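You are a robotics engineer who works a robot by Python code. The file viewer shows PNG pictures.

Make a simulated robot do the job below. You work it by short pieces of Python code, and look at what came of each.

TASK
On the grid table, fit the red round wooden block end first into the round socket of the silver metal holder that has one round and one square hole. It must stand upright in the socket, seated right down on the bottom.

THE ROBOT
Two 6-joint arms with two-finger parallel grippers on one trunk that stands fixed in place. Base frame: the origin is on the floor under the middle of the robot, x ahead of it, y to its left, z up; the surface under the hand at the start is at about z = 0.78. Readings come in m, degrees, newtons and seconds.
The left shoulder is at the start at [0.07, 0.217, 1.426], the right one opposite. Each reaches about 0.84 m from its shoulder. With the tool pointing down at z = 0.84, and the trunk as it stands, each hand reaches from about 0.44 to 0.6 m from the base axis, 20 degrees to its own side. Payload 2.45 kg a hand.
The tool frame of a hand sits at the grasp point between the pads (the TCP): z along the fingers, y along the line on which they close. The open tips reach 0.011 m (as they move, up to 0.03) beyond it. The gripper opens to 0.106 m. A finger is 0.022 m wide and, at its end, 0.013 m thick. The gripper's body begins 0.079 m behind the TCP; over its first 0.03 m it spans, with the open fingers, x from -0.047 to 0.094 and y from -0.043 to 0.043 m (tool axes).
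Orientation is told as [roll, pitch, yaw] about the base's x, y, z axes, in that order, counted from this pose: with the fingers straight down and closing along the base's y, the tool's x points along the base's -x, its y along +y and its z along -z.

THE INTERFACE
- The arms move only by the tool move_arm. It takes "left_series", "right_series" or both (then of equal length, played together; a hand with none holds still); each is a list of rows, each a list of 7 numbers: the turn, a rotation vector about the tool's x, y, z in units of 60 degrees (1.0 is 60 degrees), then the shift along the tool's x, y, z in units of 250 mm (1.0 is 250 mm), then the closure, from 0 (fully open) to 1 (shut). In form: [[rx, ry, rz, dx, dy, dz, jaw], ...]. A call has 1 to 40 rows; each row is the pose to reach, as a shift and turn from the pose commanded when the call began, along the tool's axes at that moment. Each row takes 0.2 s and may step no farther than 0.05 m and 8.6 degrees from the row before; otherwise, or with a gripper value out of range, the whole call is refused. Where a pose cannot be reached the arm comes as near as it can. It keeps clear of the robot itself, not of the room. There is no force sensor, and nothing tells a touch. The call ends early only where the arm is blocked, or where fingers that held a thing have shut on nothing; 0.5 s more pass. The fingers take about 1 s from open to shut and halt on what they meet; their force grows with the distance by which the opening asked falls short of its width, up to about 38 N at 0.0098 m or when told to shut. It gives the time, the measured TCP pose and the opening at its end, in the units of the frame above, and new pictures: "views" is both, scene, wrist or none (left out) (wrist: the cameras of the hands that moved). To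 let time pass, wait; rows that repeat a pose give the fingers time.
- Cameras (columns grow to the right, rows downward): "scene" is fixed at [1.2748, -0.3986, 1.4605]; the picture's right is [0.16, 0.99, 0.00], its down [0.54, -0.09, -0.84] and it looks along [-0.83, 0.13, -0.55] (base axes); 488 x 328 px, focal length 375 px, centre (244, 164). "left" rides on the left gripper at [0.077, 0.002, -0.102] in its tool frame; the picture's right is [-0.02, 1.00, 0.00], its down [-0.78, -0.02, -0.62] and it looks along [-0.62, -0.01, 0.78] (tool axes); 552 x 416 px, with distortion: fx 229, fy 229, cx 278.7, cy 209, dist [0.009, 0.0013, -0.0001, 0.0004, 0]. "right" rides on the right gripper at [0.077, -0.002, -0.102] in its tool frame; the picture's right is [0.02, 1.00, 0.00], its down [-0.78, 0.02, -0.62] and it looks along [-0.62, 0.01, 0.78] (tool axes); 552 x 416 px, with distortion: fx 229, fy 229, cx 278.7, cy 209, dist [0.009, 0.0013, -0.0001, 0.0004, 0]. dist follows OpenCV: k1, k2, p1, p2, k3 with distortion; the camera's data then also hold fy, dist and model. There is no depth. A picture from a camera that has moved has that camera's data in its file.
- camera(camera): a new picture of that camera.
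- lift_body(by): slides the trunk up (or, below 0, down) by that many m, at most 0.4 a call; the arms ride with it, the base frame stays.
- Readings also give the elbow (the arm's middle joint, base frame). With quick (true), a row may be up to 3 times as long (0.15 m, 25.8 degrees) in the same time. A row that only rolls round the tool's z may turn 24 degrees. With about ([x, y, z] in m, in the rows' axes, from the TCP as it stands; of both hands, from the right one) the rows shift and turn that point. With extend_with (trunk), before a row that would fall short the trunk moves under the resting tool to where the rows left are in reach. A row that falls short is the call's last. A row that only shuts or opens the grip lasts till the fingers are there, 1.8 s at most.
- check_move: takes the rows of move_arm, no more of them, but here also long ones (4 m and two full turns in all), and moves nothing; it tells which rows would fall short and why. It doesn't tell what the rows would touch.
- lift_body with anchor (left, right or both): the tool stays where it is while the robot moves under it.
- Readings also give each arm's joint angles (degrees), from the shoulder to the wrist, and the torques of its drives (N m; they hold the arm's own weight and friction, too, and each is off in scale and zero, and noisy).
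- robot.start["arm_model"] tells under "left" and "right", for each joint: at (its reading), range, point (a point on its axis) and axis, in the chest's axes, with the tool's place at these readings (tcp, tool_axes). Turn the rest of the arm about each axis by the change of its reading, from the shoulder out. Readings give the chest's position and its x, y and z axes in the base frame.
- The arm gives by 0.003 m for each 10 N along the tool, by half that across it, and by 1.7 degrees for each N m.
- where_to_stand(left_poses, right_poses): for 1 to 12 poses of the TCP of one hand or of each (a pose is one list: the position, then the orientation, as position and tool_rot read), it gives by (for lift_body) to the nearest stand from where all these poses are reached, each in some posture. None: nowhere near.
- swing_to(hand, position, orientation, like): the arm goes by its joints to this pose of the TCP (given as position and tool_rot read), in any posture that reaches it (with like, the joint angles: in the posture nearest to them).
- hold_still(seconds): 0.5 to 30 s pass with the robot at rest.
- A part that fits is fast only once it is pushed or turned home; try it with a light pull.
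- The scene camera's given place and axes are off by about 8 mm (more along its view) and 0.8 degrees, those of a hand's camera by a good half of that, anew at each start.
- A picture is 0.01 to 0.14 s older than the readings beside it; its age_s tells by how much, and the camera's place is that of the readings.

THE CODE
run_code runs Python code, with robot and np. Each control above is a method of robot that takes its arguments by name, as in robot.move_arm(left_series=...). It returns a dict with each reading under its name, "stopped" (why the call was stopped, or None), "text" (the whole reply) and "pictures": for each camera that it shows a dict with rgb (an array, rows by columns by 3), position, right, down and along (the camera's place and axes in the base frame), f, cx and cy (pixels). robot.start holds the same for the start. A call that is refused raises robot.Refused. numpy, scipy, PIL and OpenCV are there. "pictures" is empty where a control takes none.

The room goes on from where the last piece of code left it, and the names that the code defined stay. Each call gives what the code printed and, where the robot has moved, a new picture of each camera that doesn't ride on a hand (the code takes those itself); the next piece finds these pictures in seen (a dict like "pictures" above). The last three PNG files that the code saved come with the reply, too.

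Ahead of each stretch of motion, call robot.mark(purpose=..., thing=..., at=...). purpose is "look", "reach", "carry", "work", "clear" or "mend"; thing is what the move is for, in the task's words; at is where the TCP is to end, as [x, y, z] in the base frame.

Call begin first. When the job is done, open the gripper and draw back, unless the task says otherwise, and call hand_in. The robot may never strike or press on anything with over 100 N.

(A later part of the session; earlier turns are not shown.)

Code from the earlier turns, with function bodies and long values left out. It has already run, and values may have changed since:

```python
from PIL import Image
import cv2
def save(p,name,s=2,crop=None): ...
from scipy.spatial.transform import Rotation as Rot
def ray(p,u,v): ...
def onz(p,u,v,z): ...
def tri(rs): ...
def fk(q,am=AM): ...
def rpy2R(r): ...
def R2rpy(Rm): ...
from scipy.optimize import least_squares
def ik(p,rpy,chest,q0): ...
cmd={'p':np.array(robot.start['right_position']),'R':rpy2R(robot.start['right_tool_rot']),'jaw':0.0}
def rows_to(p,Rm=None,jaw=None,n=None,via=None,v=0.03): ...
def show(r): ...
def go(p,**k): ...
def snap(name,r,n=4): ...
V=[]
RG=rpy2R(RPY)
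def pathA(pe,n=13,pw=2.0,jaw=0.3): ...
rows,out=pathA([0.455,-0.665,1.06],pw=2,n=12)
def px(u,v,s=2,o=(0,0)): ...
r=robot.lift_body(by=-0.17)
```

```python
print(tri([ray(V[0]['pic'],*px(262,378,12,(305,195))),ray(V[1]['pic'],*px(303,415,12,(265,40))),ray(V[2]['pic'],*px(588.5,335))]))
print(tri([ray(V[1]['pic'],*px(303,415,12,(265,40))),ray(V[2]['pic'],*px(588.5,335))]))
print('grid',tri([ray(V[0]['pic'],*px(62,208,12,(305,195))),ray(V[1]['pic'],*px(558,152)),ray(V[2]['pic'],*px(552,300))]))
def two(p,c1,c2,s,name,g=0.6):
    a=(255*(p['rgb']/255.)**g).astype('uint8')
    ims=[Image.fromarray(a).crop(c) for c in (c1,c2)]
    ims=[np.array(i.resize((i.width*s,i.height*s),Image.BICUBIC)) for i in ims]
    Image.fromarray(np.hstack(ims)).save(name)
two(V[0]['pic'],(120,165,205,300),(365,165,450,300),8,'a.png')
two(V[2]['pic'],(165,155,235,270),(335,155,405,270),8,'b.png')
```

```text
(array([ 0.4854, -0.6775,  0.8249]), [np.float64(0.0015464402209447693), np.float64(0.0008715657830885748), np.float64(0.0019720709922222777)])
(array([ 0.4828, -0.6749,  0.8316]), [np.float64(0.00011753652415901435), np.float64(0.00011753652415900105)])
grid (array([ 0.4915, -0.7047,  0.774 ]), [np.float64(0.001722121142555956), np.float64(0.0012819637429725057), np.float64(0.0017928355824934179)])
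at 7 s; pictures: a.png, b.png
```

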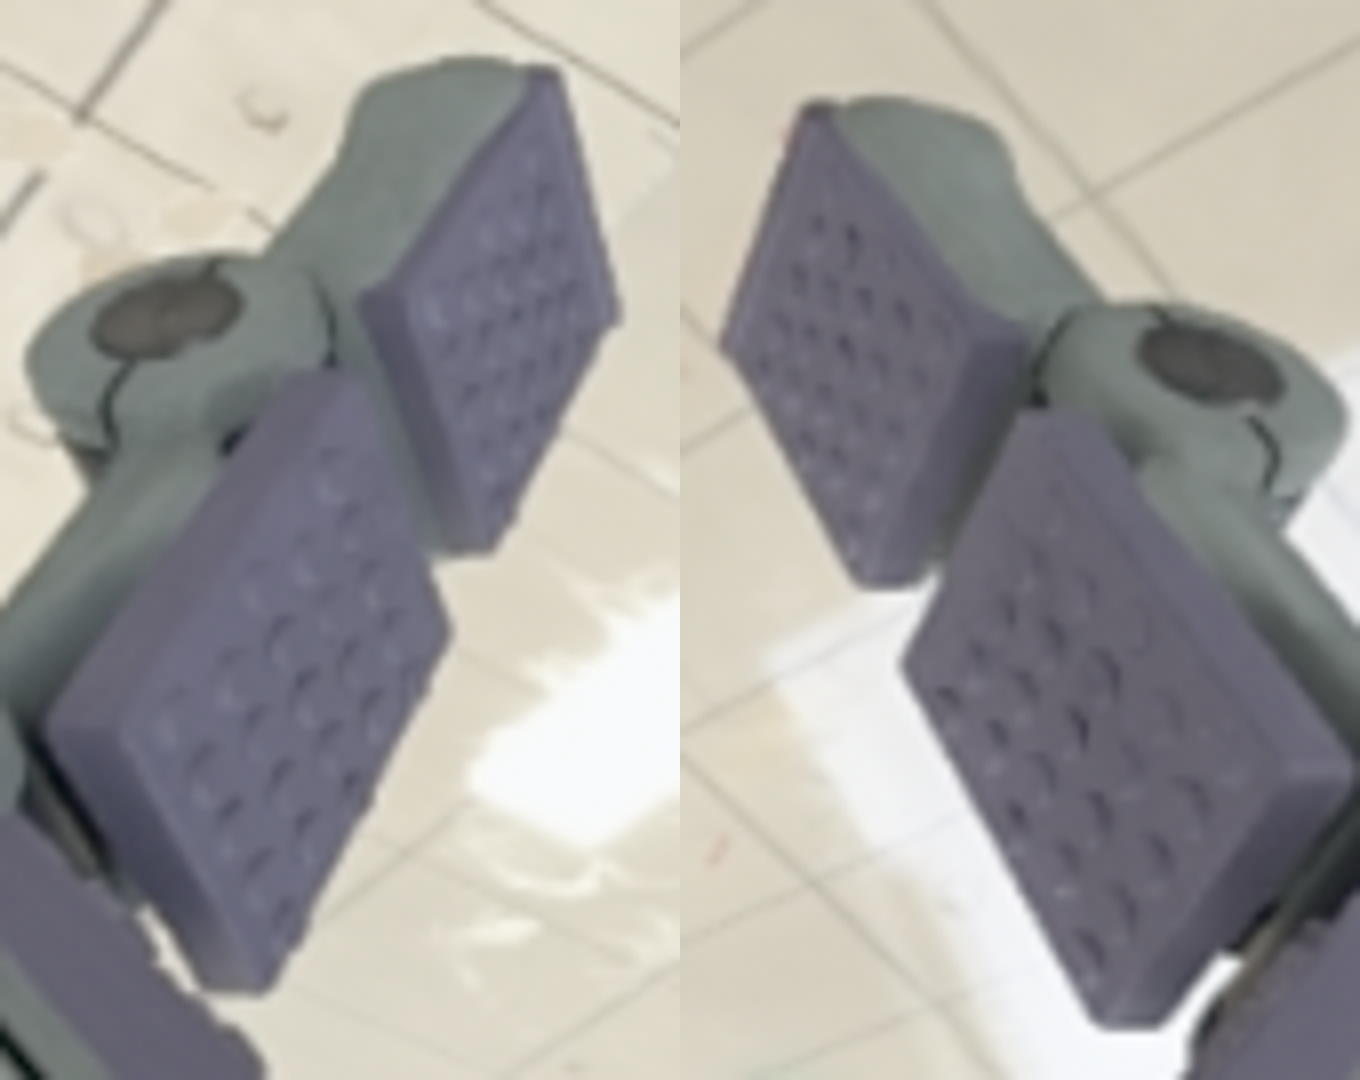

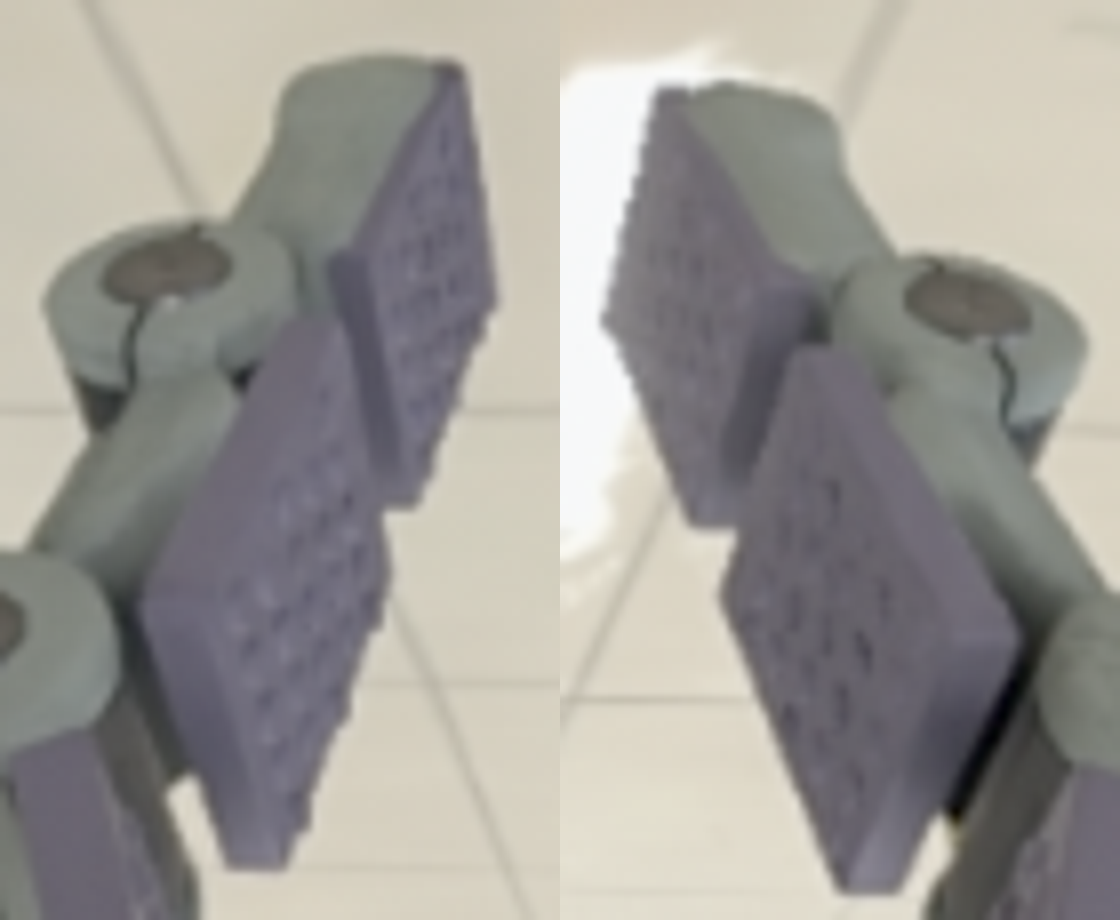

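```python
def camR(p): 
    M=np.array([p['right'],p['down'],p['along']]).T; u,_,vt=np.linalg.svd(M); return u@vt
def proj(p,X,Rc=None,c=None):
    Rc=camR(p) if Rc is None else Rc; c=p['position'] if c is None else c
    Y=(np.asarray(X)-c)@Rc; x=Y[...,0]/Y[...,2]; y=Y[...,1]/Y[...,2]
    if 'dist' in p:
        k1,k2,p1,p2,k3=p['dist']; r2=x*x+y*y; k=1+k1*r2+k2*r2*r2
        x,y=x*k+2*p1*x*y+p2*(r2+2*x*x),y*k+p1*(r2+2*y*y)+2*p2*x*y
    return np.stack([p['f']*x+p['cx'],p['f']*y+p['cy']],-1)
for v in V:
    Rt=rpy2R(v['r']['right_tool_rot']); print(Rt.T@(v['pic']['position']-v['r']['right_position']),Rot.from_matrix(Rt.T@camR(v['pic'])).as_rotvec(degrees=True))
X0,Y0,RES=0.15,-1.0,0.001
gx,gy=np.meshgrid(X0+RES*np.arange(800),Y0+RES*np.arange(1000))
def ortho(p,z=0.777,Rc=None,c=None):
    uv=proj(p,np.stack([gx,gy,gx*0+z],-1),Rc,c).astype('float32')
    Rc=camR(p) if Rc is None else Rc; c=p['position'] if c is None else c
    uv[((np.stack([gx,gy,gx*0+z],-1)-c)@Rc)[...,2]<0.02]=-10
    return cv2.remap(p['rgb'].astype('float32'),uv[...,0],uv[...,1],cv2.INTER_CUBIC)
O=[ortho(v['pic']) for v in V]+[ortho(V[0]['scene'])]
Image.fromarray(np.clip(np.hstack(O[:2]),0,255).astype('uint8')).save('a.png')
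Image.fromarray(np.clip(np.hstack(O[2:]),0,255).astype('uint8')).save('b.png')
```

```text
[ 0.0757 -0.0022 -0.0993] [-30.4355 -29.7581  85.1808]
[ 0.077  -0.0013 -0.1027] [-30.2094 -29.5616  85.041 ]
[ 0.0761 -0.0028 -0.1018] [-30.2932 -29.5543  85.0571]
at 7 s; pictures: a.png, b.png
```

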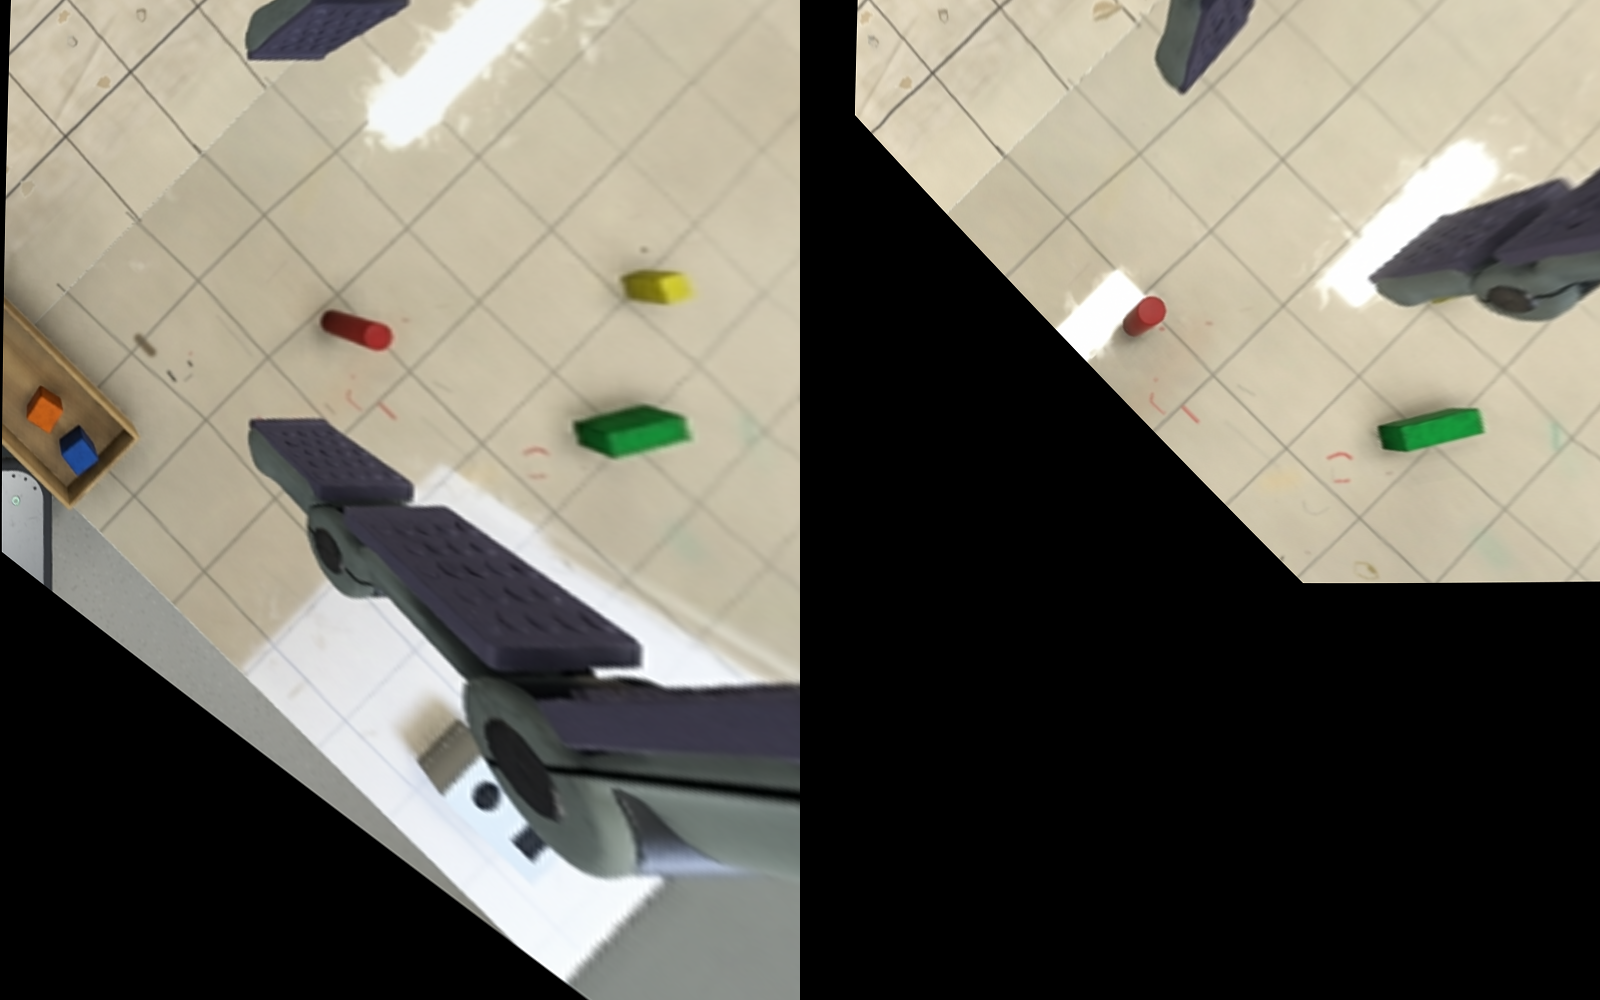

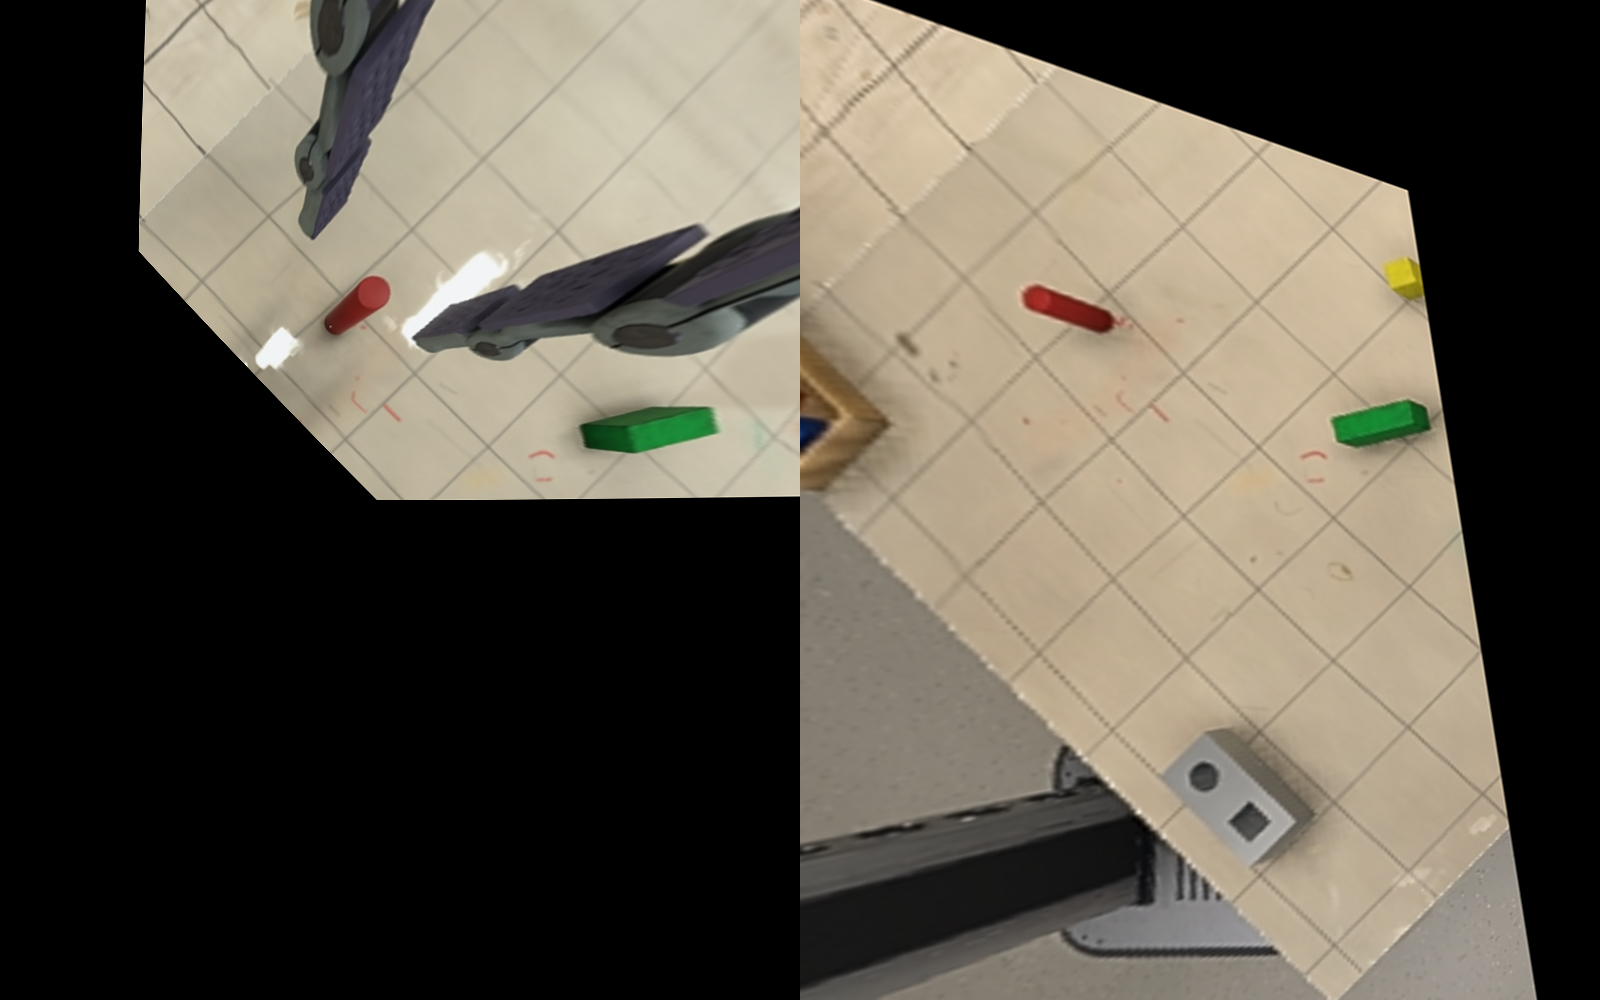

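```python
from scipy import ndimage as ndi
def hp(o):
    g=np.log(np.clip(o[...,1],5,300)); return (cv2.GaussianBlur(g,(0,0),1.2)-cv2.GaussianBlur(g,(0,0),5)).astype('float32')
def okmask(o):
    g=o.mean(-1); m=(o.min(-1)>95)&(g>125)&(o.min(-1)<243)
    bad=ndi.binary_opening(~m,iterations=2); return ~ndi.binary_dilation(bad,iterations=6)
H=15
yy,xx=np.mgrid[-H:H+1,-H:H+1]
def xt(a,b):
    t=sum(np.exp(-(xx*np.sin(np.radians(k))-yy*np.cos(np.radians(k)))**2/(2*2.0**2)) for k in (a,b)); return (-np.minimum(t,1.2)).astype('float32')
TX=xt(46,136)
def sub(c,i,j):
    dx=(c[i,j-1]-c[i,j+1])/(2*(c[i,j-1]-2*c[i,j]+c[i,j+1])); dy=(c[i-1,j]-c[i+1,j])/(2*(c[i-1,j]-2*c[i,j]+c[i+1,j])); return j+dx,i+dy
def crossings(p,z,Rc=None,c=None,th=0.68):
    o=ortho(p,z,Rc,c); h=hp(o); m=ndi.minimum_filter(okmask(o),2*H-5)[H:-H,H:-H]
    cc=cv2.matchTemplate(h,TX,cv2.TM_CCOEFF_NORMED)
    pk=(cc==ndi.maximum_filter(cc,31))&(cc>th)&m; pk[[0,-1]]=0; pk[:,[0,-1]]=0
    out=[]
    for i,j in zip(*np.nonzero(pk)):
        x,y=sub(cc,i,j); X=np.array([X0+RES*(x+H),Y0+RES*(y+H),z]); out.append((X,proj(p,X,Rc,c),cc[i,j]))
    return out
CR=[crossings(v['pic'],.777) for v in V]; CS=crossings(V[0]['scene'],.777)
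print([len(c) for c in CR],len(CS))
def tracks(CR,CS,off=(0,0),tol=.015):
    T=[]
    for k,cs in list(enumerate(CR))+[('s',CS)]:
        for X,uv,sc in cs:
            X=X[:2]+(off if k=='s' else 0)
            for t in T:
                if np.linalg.norm(t['X']-X)<tol: t['o'][k]=uv;break
            else: T.append(dict(X=X,o={k:uv}))
    return [t for t in T if len(t['o'])>1]
TR=tracks(CR,CS,np.array([.028,0]),.02)
for t in TR: print(t['X'],list(t['o']))
# nominal mount
Mn=np.array([[0.02,1,0],[-.78,.02,-.62],[-.62,.01,.78]]).T
Mn=Rot.from_matrix([rpy2R(v['r']['right_tool_rot']).T@camR(v['pic']) for v in V]).mean().as_matrix(); tn=np.array([.077,-.002,-.102])
# pad corners: (view, side, xsign, which, uv)
FC=[]
for vi,o1,o2,w,Ls,Rs in [(0,(120,165),(365,165),680,[(559,68),(623,322),(492,552),(385,290)],[(803,103),(720,345),(857,588),(985,333)]),(2,(165,155),(335,155),560,[(463,62),(498,303),(414,510),(352,255)],[(655,88),(602,320),(692,527),(775,282)])]:
    for k,(a,b) in enumerate(zip(Ls,Rs)):
        FC.append((vi,-1,k,px(*a,8,o1))); FC.append((vi,1,k,px(b[0]-w,b[1],8,o2)))
for vi,sd,k,uv in FC:
    p=dict(V[0]['pic']);p.update(position=tn,right=Mn[:,0],down=Mn[:,1],along=Mn[:,2])
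    o,d=ray(p,*uv); y=sd*V[vi]['r']['right_grip_width']/2; print(vi,sd,k,o+d*(y-o[1])/d[1])
```

```text
[48, 30, 22] 49
[ 0.2802 -0.9283] [0, 1, 's']
[ 0.8422 -0.9185] [0, 1, 2]
[ 0.6997 -0.9155] [0, 1, 2]
[ 0.8106 -0.8863] [0, 2]
[ 0.2153 -0.8637] [0, 's']
[ 0.912  -0.8504] [0, 1, 2]
[ 0.4856 -0.8491] [0, 1, 's']
[ 0.773 -0.846] [0, 2]
[ 0.6277 -0.8435] [0, 1, 2]
[ 0.5208 -0.8108] [0, 's']
[ 0.414  -0.7851] [0, 1, 2, 's']
[ 0.5567 -0.7724] [0, 1, 2, 's']
[ 0.7009 -0.7712] [0, 2, 's']
[ 0.3479 -0.7194] [0, 2, 's']
[ 0.2184 -0.706 ] [0, 's']
[ 0.6286 -0.6986] [0, 1, 's']
[ 0.6091 -0.6788] [0, 1]
[ 0.4178 -0.6428] [0, 's']
[ 0.8476 -0.6347] [0, 1]
[ 0.5593 -0.629 ] [0, 1, 2, 's']
[ 0.7036 -0.628 ] [0, 1, 2, 's']
[ 0.528  -0.5984] [0, 1, 2, 's']
[ 0.3555 -0.5801] [0, 's']
[ 0.9143 -0.5693] [0, 1, 2]
[ 0.6319 -0.5564] [0, 1, 2, 's']
[ 0.2839 -0.5044] [0, 's']
[ 0.849  -0.4967] [0, 1]
[ 0.7045 -0.4874] [0, 1, 's']
[ 0.354  -0.4291] [0, 's']
[ 0.4142 -0.3651] [0, 's']
[ 0.4947 -0.2796] [0, 's']
[ 0.9151 -0.9838] [1, 2]
[ 0.6321 -0.9833] [1, 2]
[ 0.5068 -0.8632] [1, 's']
[ 0.3839 -0.7511] [1, 2, 's']
0 -1 0 [ 0.0087 -0.0529  0.0168]
0 1 0 [0.0159 0.0529 0.0035]
0 -1 1 [-0.0149 -0.0529  0.0169]
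0 1 1 [-0.0045  0.0529  0.0035]
0 -1 2 [-0.0118 -0.0529 -0.0128]
0 1 2 [-0.0032  0.0529 -0.0224]
0 -1 3 [ 0.0116 -0.0529 -0.0147]
0 1 3 [ 0.0175  0.0529 -0.0234]
2 -1 0 [ 0.007  -0.0372  0.0346]
2 1 0 [0.0172 0.0372 0.0136]
2 -1 1 [-0.0169 -0.0372  0.0347]
2 1 1 [-0.0024  0.0372  0.0135]
2 -1 2 [-0.0132 -0.0372  0.0018]
2 1 2 [-0.0006  0.0372 -0.0126]
2 -1 3 [ 0.0109 -0.0372 -0.0006]
2 1 3 [ 0.0194  0.0372 -0.0141]
at 7 s; pictures: none, as the robot has not moved
```

```python
def BA(V,TR,FC,verbose=True):
    nv=len(V); fv=sorted(set(f[0] for f in FC)); s=V[0]['scene']
    def unpack(x):
        d={}; d['t']=tn+x[:3]; d['M']=Rot.from_rotvec(x[3:6]).as_matrix()@Mn
        d['sc']=s['position']+x[6:9]; d['sR']=Rot.from_rotvec(x[9:12]).as_matrix()@camR(s); d['z']=x[12]
        d['hw']=x[13]; d['pl']=x[14]; d['dw']=x[15]; i=16
        d['tip']=dict(zip(fv,x[i:i+len(fv)])); i+=len(fv)
        d['e']=x[i:i+6*nv].reshape(nv,6); i+=6*nv
        d['P']=[np.array(v['r']['right_position'])+e[:3] for v,e in zip(V,d['e'])]
        d['R']=[Rot.from_rotvec(e[3:]).as_matrix()@rpy2R(v['r']['right_tool_rot']) for v,e in zip(V,d['e'])]
        d['c']=[p+R@d['t'] for p,R in zip(d['P'],d['R'])]; d['Rc']=[R@d['M'] for R in d['R']]
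        d['X']=x[i:].reshape(-1,2); return d
    obs={k:([i for i,t in enumerate(TR) if k in t['o']]) for k in list(range(nv))+['s']}
    ouv={k:np.array([TR[i]['o'][k] for i in obs[k]]) for k in obs}
    def res(x,parts=False):
        d=unpack(x); pr=[x[:3]/.003,x[3:6]/np.radians(.35),x[6:9]/.008,x[9:12]/np.radians(.8),[(d['dw'])/.0005,(d['tip'][0]-.011)/.001]]
        for v,e,p,R in zip(V,d['e'],d['P'],d['R']):
            pr+=[e[:3]/.0008,e[3:]/np.radians(.1),(p+R@tn-v['pic']['position'])/.0008,Rot.from_matrix(R@Mn@camR(v['pic']).T).as_rotvec()/np.radians(.1)]
        X=np.c_[d['X'],np.full(len(TR),d['z'])]; im={}
        for k in obs:
            if not obs[k]: continue
            im[k]=((proj(s,X[obs[k]],d['sR'],d['sc']) if k=='s' else proj(V[k]['pic'],X[obs[k]],d['Rc'][k],d['c'][k]))-ouv[k])
        ff=[]
        for vi,sd,k,uv in FC:
            Y=[d['hw']*(1 if k in(0,3) else -1),sd*(V[vi]['r']['right_grip_width']/2+d['dw']),d['tip'][vi]-(d['pl'] if k>1 else 0)]
            ff.append(proj(V[0]['pic'],Y,d['M'],d['t'])-uv)
        if parts: return im,np.array(ff)
        e=np.concatenate([a.ravel() for a in im.values()])/.2; e=np.sign(e)*np.sqrt(4*np.log1p(e*e/4))
        return np.concatenate([np.concatenate(pr),e,np.ravel(ff)/.7])
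    x0=np.r_[np.zeros(12),.777,.011,.028,0,[.011 if k==0 else .025 for k in fv],np.zeros(6*nv),np.ravel([t['X'] for t in TR])]
    so=least_squares(res,x0,x_scale=.001); d=unpack(so.x); sd=np.sqrt(np.diag(np.linalg.pinv(so.jac.T@so.jac)))
    if verbose:
        print('mount',so.x[:3],np.degrees(so.x[3:6]),'sd',sd[:3],np.degrees(sd[3:6])); print('scene',so.x[6:9],np.degrees(so.x[9:12]))
        print('z',d['z'],sd[12],'pad',d['hw'],d['pl'],d['dw'],d['tip']); print(np.c_[d['e'][:,:3]*1000,np.degrees(d['e'][:,3:])].round(2))
        im,ff=res(so.x,True); print({k:(len(a),np.median(np.abs(a)).round(2),np.abs(a).max().round(2)) for k,a in im.items()},ff.std())
    return d
D=BA(V,TR,FC)
def cal(k,scene=False):
    p=dict(V[k]['scene' if scene else 'pic']); Rc,c=(D['sR'],D['sc']) if scene else (D['Rc'][k],D['c'][k])
    p.update(position=c,right=Rc[:,0],down=Rc[:,1],along=Rc[:,2]); return p
print(tri([ray(cal(0),*px(262,378,12,(305,195))),ray(cal(1),*px(303,415,12,(265,40))),ray(cal(2),*px(588.5,335)),ray(cal(0,1),*px(243,181,12,(70,190)))]))
print('hole',tri([ray(cal(0,1),*px(322,261,12,(240,205))),ray(cal(0),*px(1002,522))]))
a=onz(cal(0,1),*px(622,606,12,(240,205)),D['z']); print(a,tri([(a,np.array([0,0,1.])),ray(cal(0,1),*px(630,543,12,(240,205)))]))
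```

```text
mount [-0.0017 -0.0028  0.0013] [ 0.1139 -0.2908 -0.0522] sd [0.0006 0.0003 0.0011] [0.0674 0.0641 0.1133]
scene [ 0.0051  0.0015 -0.0065] [-0.5515 -0.7436  0.2461]
z 0.7772321968362708 0.0012466744790332641 pad 0.010786108735787297 0.026789508605304574 0.0006651529821576913 {0: np.float64(0.010594737899693337), 2: np.float64(0.02364833809594505)}
[[ 0.88 -0.14 -0.94  0.03 -0.12 -0.02]
 [ 0.37  0.34  0.    0.05  0.02  0.01]
 [-0.36 -0.55  0.    0.01  0.04 -0.  ]]
{0: (31, np.float64(0.04), np.float64(5.89)), 1: (22, np.float64(0.03), np.float64(0.28)), 2: (18, np.float64(0.05), np.float64(1.41)), 's': (23, np.float64(0.05), np.float64(5.84))} 1.0430424657220487
(array([ 0.4848, -0.681 ,  0.8274]), [np.float64(0.00016559196247397843), np.float64(0.00010515373118072168), np.float64(0.00013892755000909977), np.float64(0.0002544451439162516)])
hole (array([ 0.6102, -0.2417,  0.8016]), [np.float64(9.202862915575453e-05), np.float64(9.202862915570677e-05)])
[ 0.6902 -0.1973  0.7772] (array([ 0.6902, -0.1971,  0.7951]), [np.float64(0.0002135924599700744), np.float64(0.00021359245997006702)])
at 7 s; pictures: none, as the robot has not moved
```

```python
cmd['p']=D['P'][2].copy(); cmd['R']=D['R'][2].copy(); print(R2rpy(cmd['R']))
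top=np.array([0.4848,-0.681,0.8274])
g=top-[0,0,0.0085]-0.021*cmd['R'][:,2]; print(g)
robot.mark(purpose='reach',thing='red round wooden block',at=g.tolist())
r=go(g,jaw=0.56,n=6); snap('v3',r);
```

```text
[ -0.1249 -15.1685 -45.0973]
[ 0.481  -0.6771  0.8392]
stopped None
clock 8.2
right_position [0.4801, -0.6765, 0.8392]
right_tool_rot [0.2, -15.1, -45.1]
right_grip_width 0.0462
right_joint angles [25.5, 50.7, 0.0, 46.5, 41.2, -70.4, 13.4]
right_joint torques [11.24, 14.72, -0.1, 4.38, -0.13, 0.46, 0.04]
chest position [0.0031, -0.0008, 1.2567]
left_position [0.531, 0.2168, 0.84]
[array([ 0.4084, -0.6067,  0.9178]), array([ 0.4084, -0.6067,  0.9178]), array([ 0.4084, -0.6067,  0.9178]), array([ 0.4084, -0.6067,  0.9178])]
at 8 s; pictures: scene, v3.png
```

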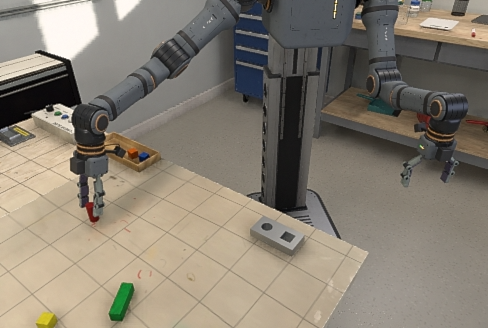

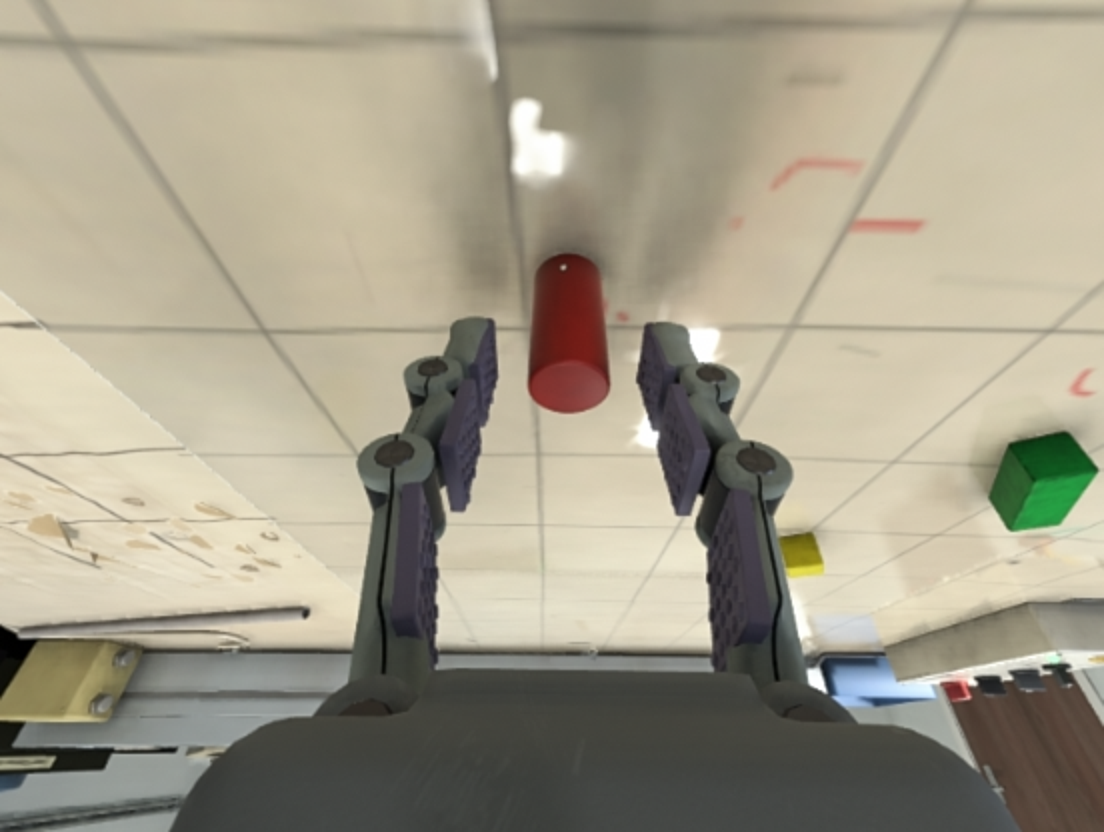

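```python
r=robot.move_arm(right_series=[[0,0,0,0,0,0,1.0]]); cmd['jaw']=1.0; show(r); snap('v4',r)
def pair(ps,c,s,name,g=0.7):
    ims=[Image.fromarray((255*(p['rgb']/255.)**g).astype('uint8')).crop(c) for p in ps]
    Image.fromarray(np.hstack([np.array(i.resize((i.width*s,i.height*s),Image.BICUBIC)) for i in ims])).save(name)
pair([V[3]['pic'],V[4]['pic']],(235,115,335,230),8,'a.png')
```

```text
stopped None
clock 9.2
right_position [0.4801, -0.6764, 0.8388]
right_tool_rot [0.1, -15.0, -44.9]
right_grip_width 0.0244
right_joint angles [25.7, 50.6, 0.0, 46.2, 41.0, -70.5, 13.3]
right_joint torques [10.87, 15.66, 0.31, 4.7, 0.0, 0.34, 0.03]
chest position [0.0031, -0.0008, 1.2567]
left_position [0.5311, 0.2168, 0.8399]
[array([ 0.4085, -0.6067,  0.9176]), array([ 0.4085, -0.6067,  0.9176]), array([ 0.4085, -0.6067,  0.9176]), array([ 0.4085, -0.6067,  0.9176])]
at 9 s; pictures: scene, v4.png, a.png
```

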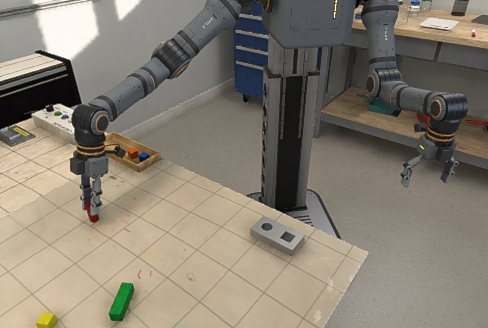

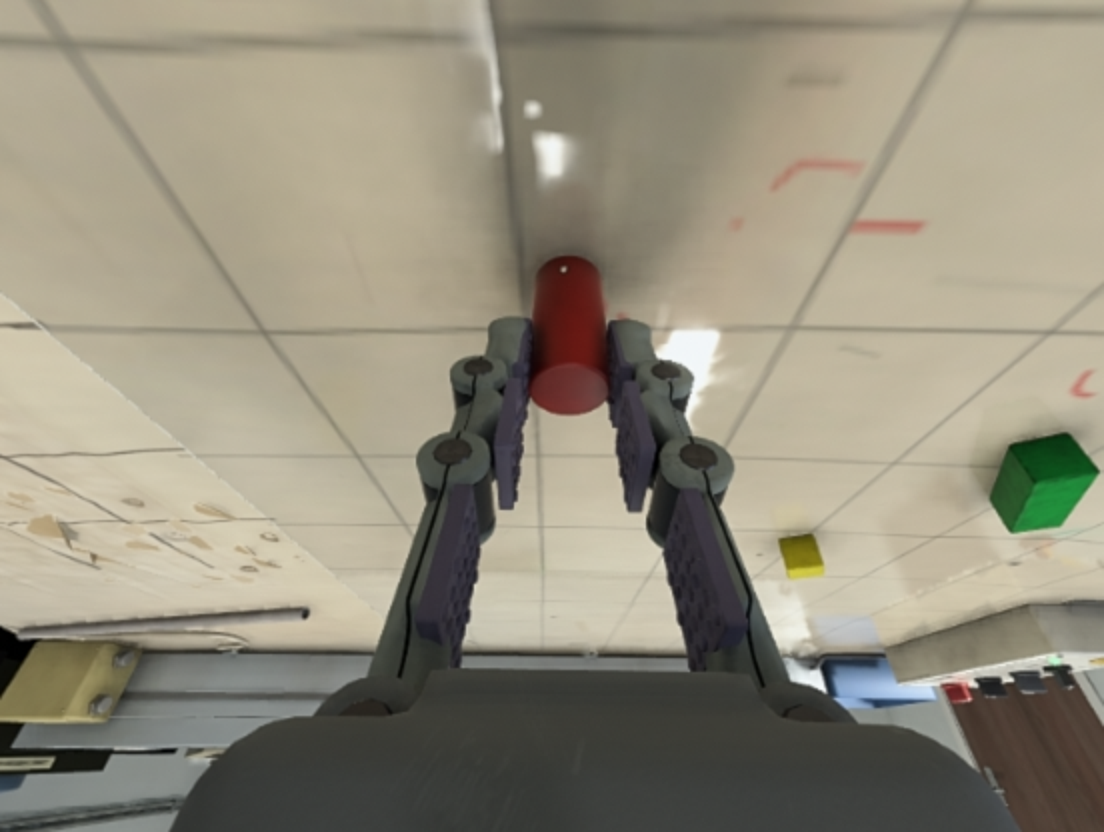

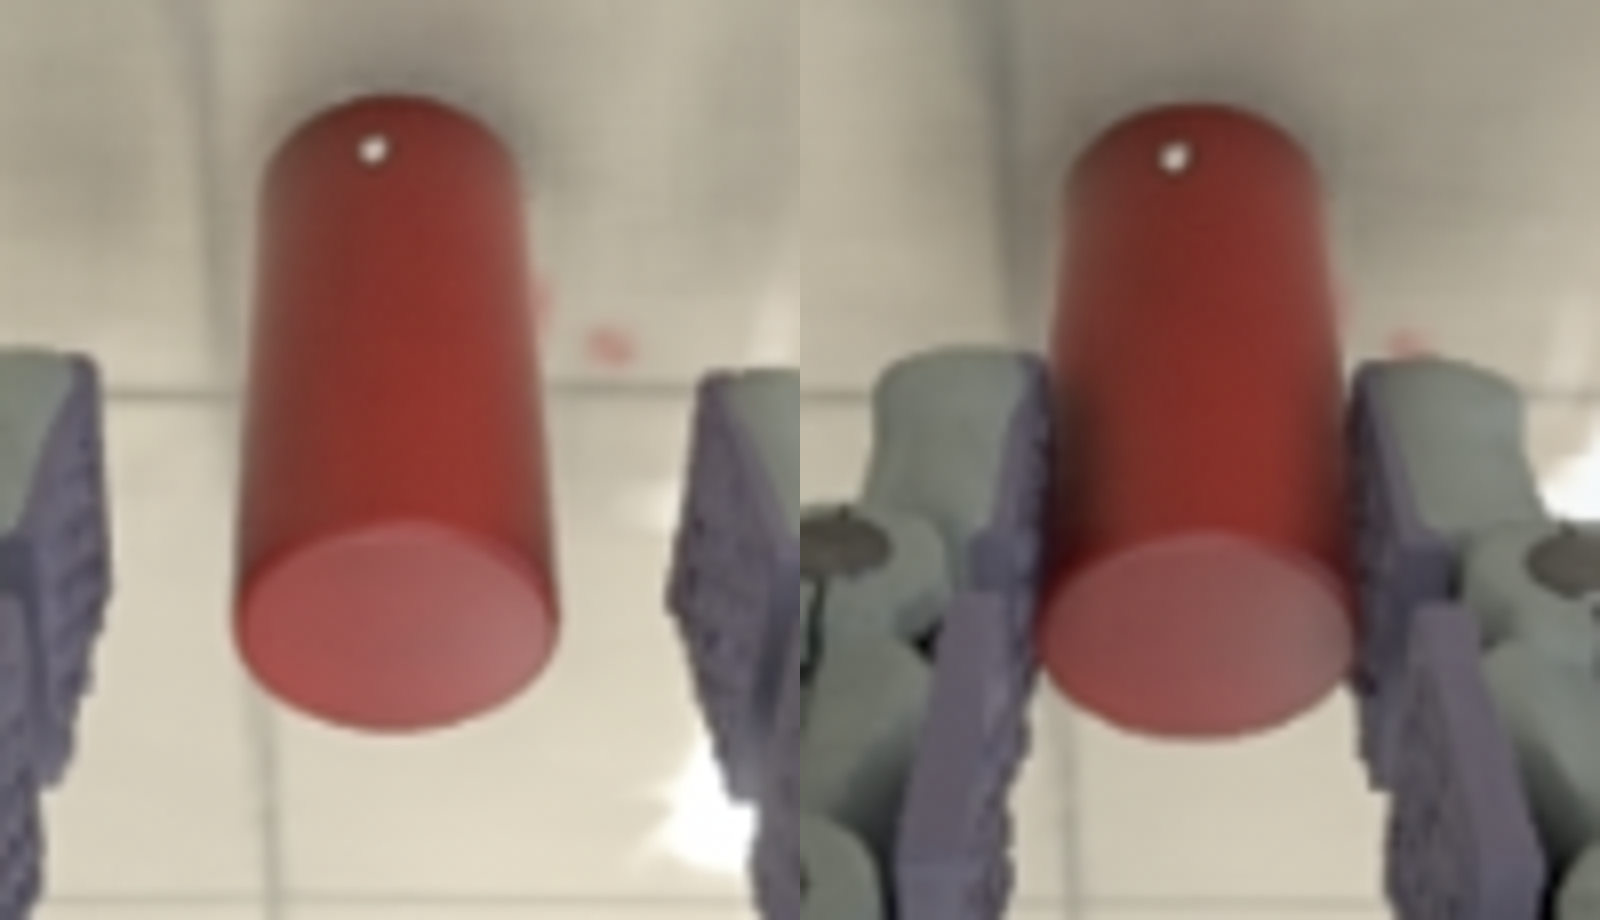

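```python
hole=np.array([0.6102,-0.2417,0.801])
tgt=np.r_[hole[:2]+(g-top)[:2],0.909]
robot.mark(purpose='carry',thing='red round wooden block',at=[float(tgt[0]),float(tgt[1]),0.843])
via=np.r_[g[:2],0.925]
rows,_=rows_to(tgt,via=via,n=22); st=np.linalg.norm(np.diff(np.array(rows)[:,3:6],axis=0),axis=1)*.25; print(st.max())
t=robot.check_move(right_series=rows)['text']; print(t)
if 'every' in t:
    r=go(tgt,via=via,n=22); snap('v5',r); pair([V[4]['pic'],V[5]['pic']],(235,80,335,230),7,'a.png')
```

```text
0.04090109719919464
every row is in reach
stopped None
clock 14.9
right_position [0.6059, -0.2344, 0.9118]
right_tool_rot [0.1, -15.1, -45.1]
right_grip_width 0.0244
right_joint angles [32.5, -3.2, 0.0, 81.0, -13.8, -102.4, 42.2]
right_joint torques [15.11, 0.31, 0.18, 6.7, -0.16, 0.24, -0.06]
chest position [0.0058, -0.0003, 1.2554]
left_position [0.5321, 0.2164, 0.8389]
[array([ 0.5331, -0.1646,  0.9895]), array([ 0.5331, -0.1646,  0.9895]), array([ 0.5331, -0.1646,  0.9895]), array([ 0.5331, -0.1646,  0.9895])]
at 15 s; pictures: scene, v5.png, a.png
```

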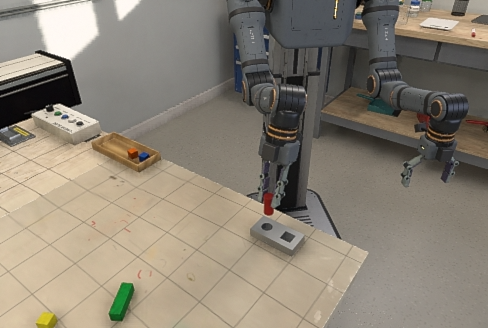

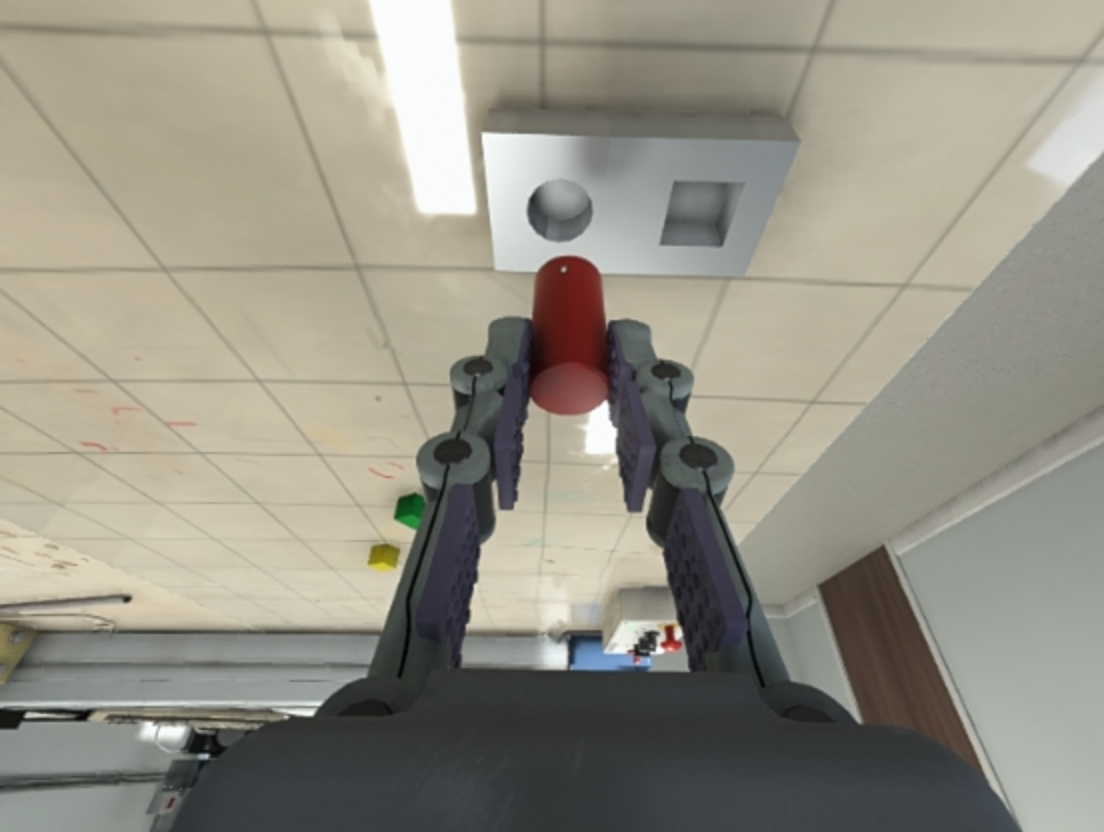

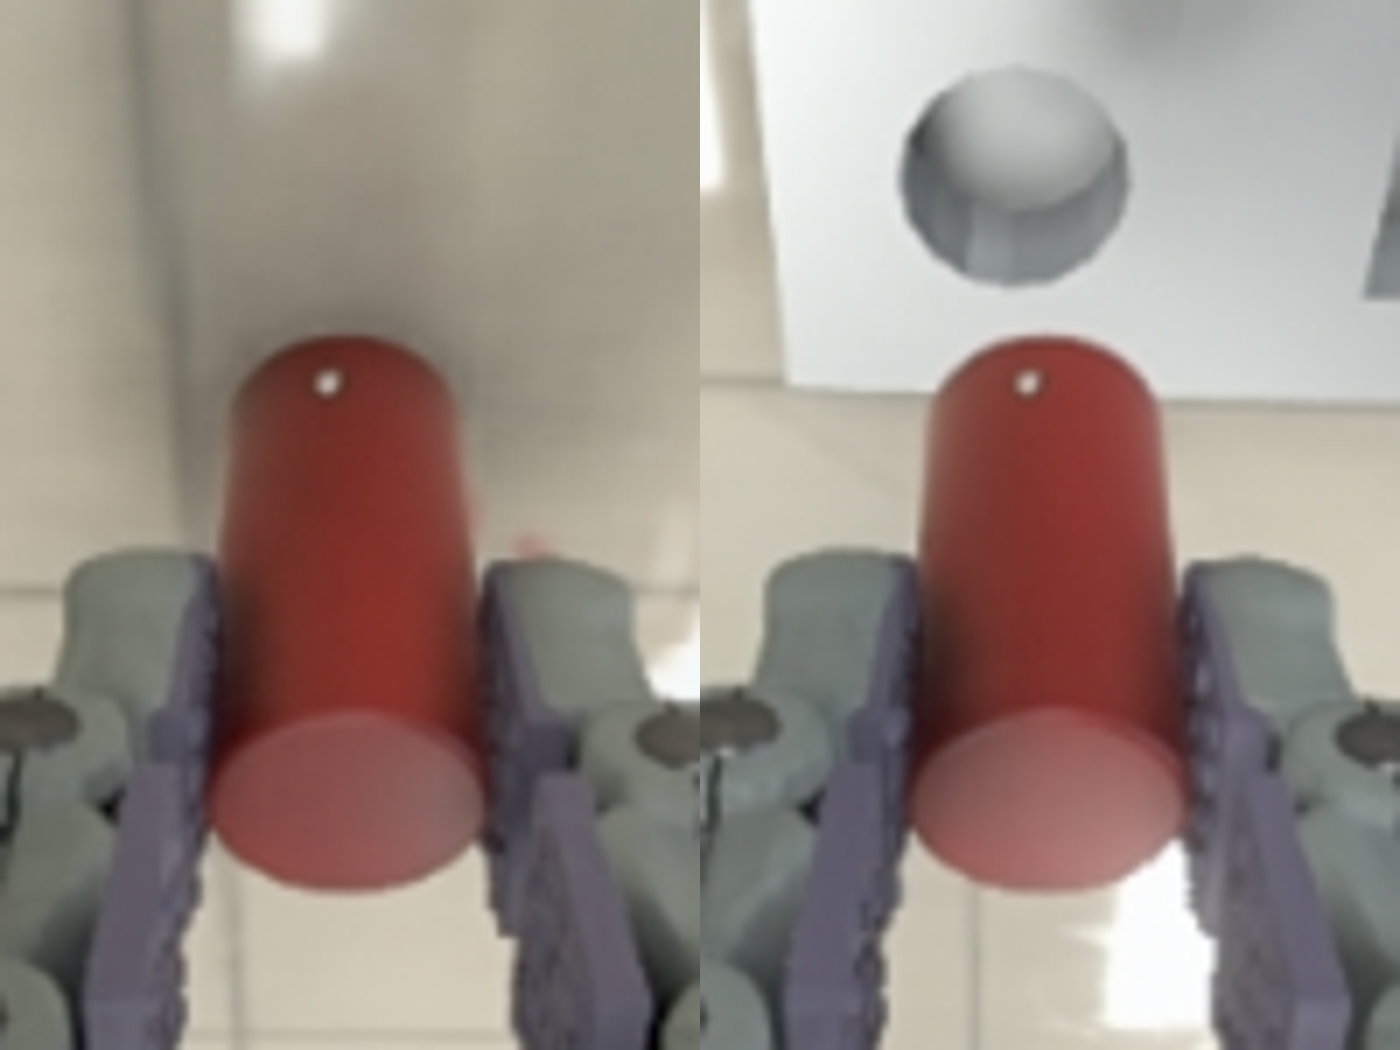

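```python
def recal(verbose=True):
    global D,TR,CR
    CR=[]
    for k,v in enumerate(V):
        if k<len(D['c']): Rc,c=D['Rc'][k],D['c'][k]
        else:
            Rt=rpy2R(v['r']['right_tool_rot']); Rc,c=Rt@D['M'],v['r']['right_position']+Rt@D['t']
        CR.append([x for x in crossings(v['pic'],D['z'],Rc,c) if np.linalg.norm(x[0]-c)<3.2*(c[2]-D['z'])])
    CS=crossings(V[0]['scene'],D['z'],D['sR'],D['sc'])
    TR=tracks(CR,CS,0,.006); D=BA(V,TR,FC,verbose)
recal()
def samp(img,uv): return ndi.map_coordinates(img,[uv[...,1],uv[...,0]],order=3,mode='nearest')
def edges(img,uv,nrm,w=2.5,sign=0):
    ts=np.linspace(-w,w,51); pr=samp(img,uv[:,None]+nrm[:,None]*ts[None,:,None]); gr=np.gradient(pr,axis=1)
    gr=np.abs(gr) if sign==0 else sign*gr
    mx=gr.max(1,keepdims=True); ww=np.clip(gr-.5*mx,0,None); t=(ww*ts).sum(1)/(ww.sum(1)+1e-12)
    return uv+nrm*t[:,None],mx[:,0]
def circ_edges(p,c,r,ang,img,sign):
    E=np.c_[np.cos(ang),np.sin(ang),0*ang]; uv=proj(p,c+r*E); tg=proj(p,c+r*np.c_[np.cos(ang+.01),np.sin(ang+.01),0*ang])-uv
    n=np.c_[tg[:,1],-tg[:,0]]; n/=np.linalg.norm(n,axis=1)[:,None]; n*=np.sign(((uv-proj(p,c))*n).sum(1))[:,None]
    return edges(img,uv,n,sign=sign)
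def fitcirc(p,c,r,ang,img,sign=1,fixr=None):
    c=np.array(c)
    for it in range(5):
        uv,m=circ_edges(p,c,r,ang,img,sign); Q=np.array([onz(p,*a,c[2]) for a in uv])[:,:2]
        so=least_squares(lambda x:np.linalg.norm(Q-x[:2],axis=1)-(fixr or x[2]),[c[0],c[1],r],loss='soft_l1',f_scale=.0002,x_scale=.001); c[:2]=so.x[:2]; r=fixr or so.x[2]
    return c,r,so.fun.std()
A=np.linspace(0,2*np.pi,60,endpoint=False)
lum=lambda p:p['rgb']@[.299,.587,.114]
rs=[]
for p in [cal(5),cal(0,1),cal(4,1),cal(5,1),cal(0)]:
    c,r_,e=fitcirc(p,hole,.014,A,lum(p)); print(c,2*r_,e); d=c-p['position']; rs.append((p['position'],d/np.linalg.norm(d)))
print('hole',tri([rs[0],rs[2]]),tri([rs[0],rs[2],rs[4]]))
for a,b in [((483,132),(283,128)),((799,141),(778,365)),((744,277),(630,543)),((495,270),(124,287))]:
    print('corner',tri([ray(cal(5),*px(*a)),ray(cal(0,1),*px(*b,12,(240,205)))]))
# block, while it stood
for k in [1,2,3,4]:
    p=cal(k); a0=np.arctan2(*(p['position']-top)[[1,0]])
    print(k,'bot',fitcirc(p,[top[0],top[1],D['z']],.0125,a0+np.linspace(-1.35,1.35,30),lum(p)),'top',fitcirc(p,[top[0],top[1],D['z']+.05],.0125,a0+np.pi+np.linspace(-1,1,30)*(1.5 if k<4 else .9),lum(p)))
```

```text
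mount [-0.0016 -0.0029  0.0011] [ 0.125  -0.3111 -0.137 ] sd [0.0005 0.0002 0.0011] [0.0441 0.0466 0.0718]
scene [ 0.0035  0.003  -0.0058] [-0.5614 -0.7884  0.3551]
z 0.7777458253225662 0.0010211556720937285 pad 0.010797104041929682 0.02681278895347975 0.0007055309076621675 {0: np.float64(0.01044220677806792), 2: np.float64(0.023507952596745353)}
[[ 1.11 -0.26 -0.99  0.02 -0.12 -0.02]
 [ 0.48  0.38 -0.04  0.05  0.01  0.01]
 [-0.3  -0.55  0.07 -0.    0.03 -0.03]
 [ 0.17  0.05  0.2  -0.07  0.05 -0.03]
 [ 0.21 -0.16  0.15  0.03  0.02 -0.13]
 [ 0.33  0.07 -0.55  0.05  0.03  0.06]]
{0: (31, np.float64(0.04), np.float64(0.49)), 1: (20, np.float64(0.04), np.float64(0.13)), 2: (13, np.float64(0.06), np.float64(0.2)), 3: (8, np.float64(0.04), np.float64(0.3)), 4: (8, np.float64(0.06), np.float64(0.29)), 5: (18, np.float64(0.04), np.float64(0.72)), 's': (29, np.float64(0.04), np.float64(0.29))} 1.042258844303773
[ 0.6093 -0.2419  0.801 ] 0.02807420145407402 0.00010454120245351066
[ 0.6081 -0.2413  0.801 ] 0.02711962764062682 0.0002964931778071537
[ 0.6081 -0.2413  0.801 ] 0.02713981783956304 0.0002927122102294526
[ 0.6082 -0.2412  0.801 ] 0.027249445552473186 0.00029567345091770496
[ 0.6095 -0.2407  0.801 ] 0.02590696348594484 0.00033335099602834677
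hole (array([ 0.6089, -0.2415,  0.8018]), [np.float64(3.3761995255065574e-05), np.float64(3.376199525508299e-05)]) (array([ 0.6089, -0.2415,  0.8017]), [np.float64(0.00011228983174868107), np.float64(0.00010449568520637778), np.float64(0.00012492298419988196)])
corner (array([ 0.5669, -0.2414,  0.8011]), [np.float64(0.00027780575496053793), np.float64(0.0002778057549603675)])
corner (array([ 0.6518, -0.1568,  0.8006]), [np.float64(0.0002980656365399556), np.float64(0.0002980656365399373)])
corner (array([ 0.6946, -0.1991,  0.8018]), [np.float64(0.0004403108070371526), np.float64(0.0004403108070370976)])
corner (array([ 0.6091, -0.2838,  0.8014]), [np.float64(0.0004584826324947639), np.float64(0.0004584826324947667)])
1 bot (array([ 0.4843, -0.6811,  0.7777]), np.float64(0.01179089199004859), np.float64(0.00020536611593701654)) top (array([ 0.4847, -0.6811,  0.8277]), np.float64(0.01235798243098993), np.float64(0.00012912335408656433))
2 bot (array([ 0.485 , -0.6813,  0.7777]), np.float64(0.01217301240492791), np.float64(6.156778798001573e-05)) top (array([ 0.4853, -0.6815,  0.8277]), np.float64(0.012251636098503563), np.float64(9.085278072554323e-05))
3 bot (array([ 0.4852, -0.6814,  0.7777]), np.float64(0.012220600409172461), np.float64(8.330427879250132e-05)) top (array([ 0.4856, -0.6817,  0.8277]), np.float64(0.012297443746443962), np.float64(0.00011391574361021008))
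4 bot (array([ 0.4855, -0.6816,  0.7777]), np.float64(0.0121759101865152), np.float64(9.672924351900862e-05)) top (array([ 0.4864, -0.6823,  0.8277]), np.float64(0.011973410687883677), np.float64(7.587090970188431e-05))
at 15 s; pictures: none, as the robot has not moved
```

```python
hole=np.array([0.6089,-0.2415,0.8017])
bt=D['R'][4].T@(np.array([0.4857,-0.6818,D['z']])-D['P'][4]); ax=D['R'][4].T@[0,0,1]
bc=D['M'].T@(bt-D['t']); axc=D['M'].T@ax
b5=D['P'][5]+D['R'][5]@bt; print(bt,b5,hole-b5,D['R'][5]@ax)
p=cal(5); f=np.array([.7071,-.7071,0])
far=hole+.014*f; print('floor',tri([(far,np.array([0,0,1.])),ray(p,*px(1020-700,209,7,(235,80)))]))
save(p,'a.png',8,(235,50,405,145))
```

```text
[ 0.0085 -0.      0.0611] [ 0.6117 -0.2396  0.8501] [-0.0028 -0.0019 -0.0484] [-0.0011  0.0009  1.    ]
floor (array([ 0.6192, -0.251 ,  0.7837]), [np.float64(0.0005367292945138303), np.float64(0.0005367292945137765)])
at 15 s; pictures: a.png
```

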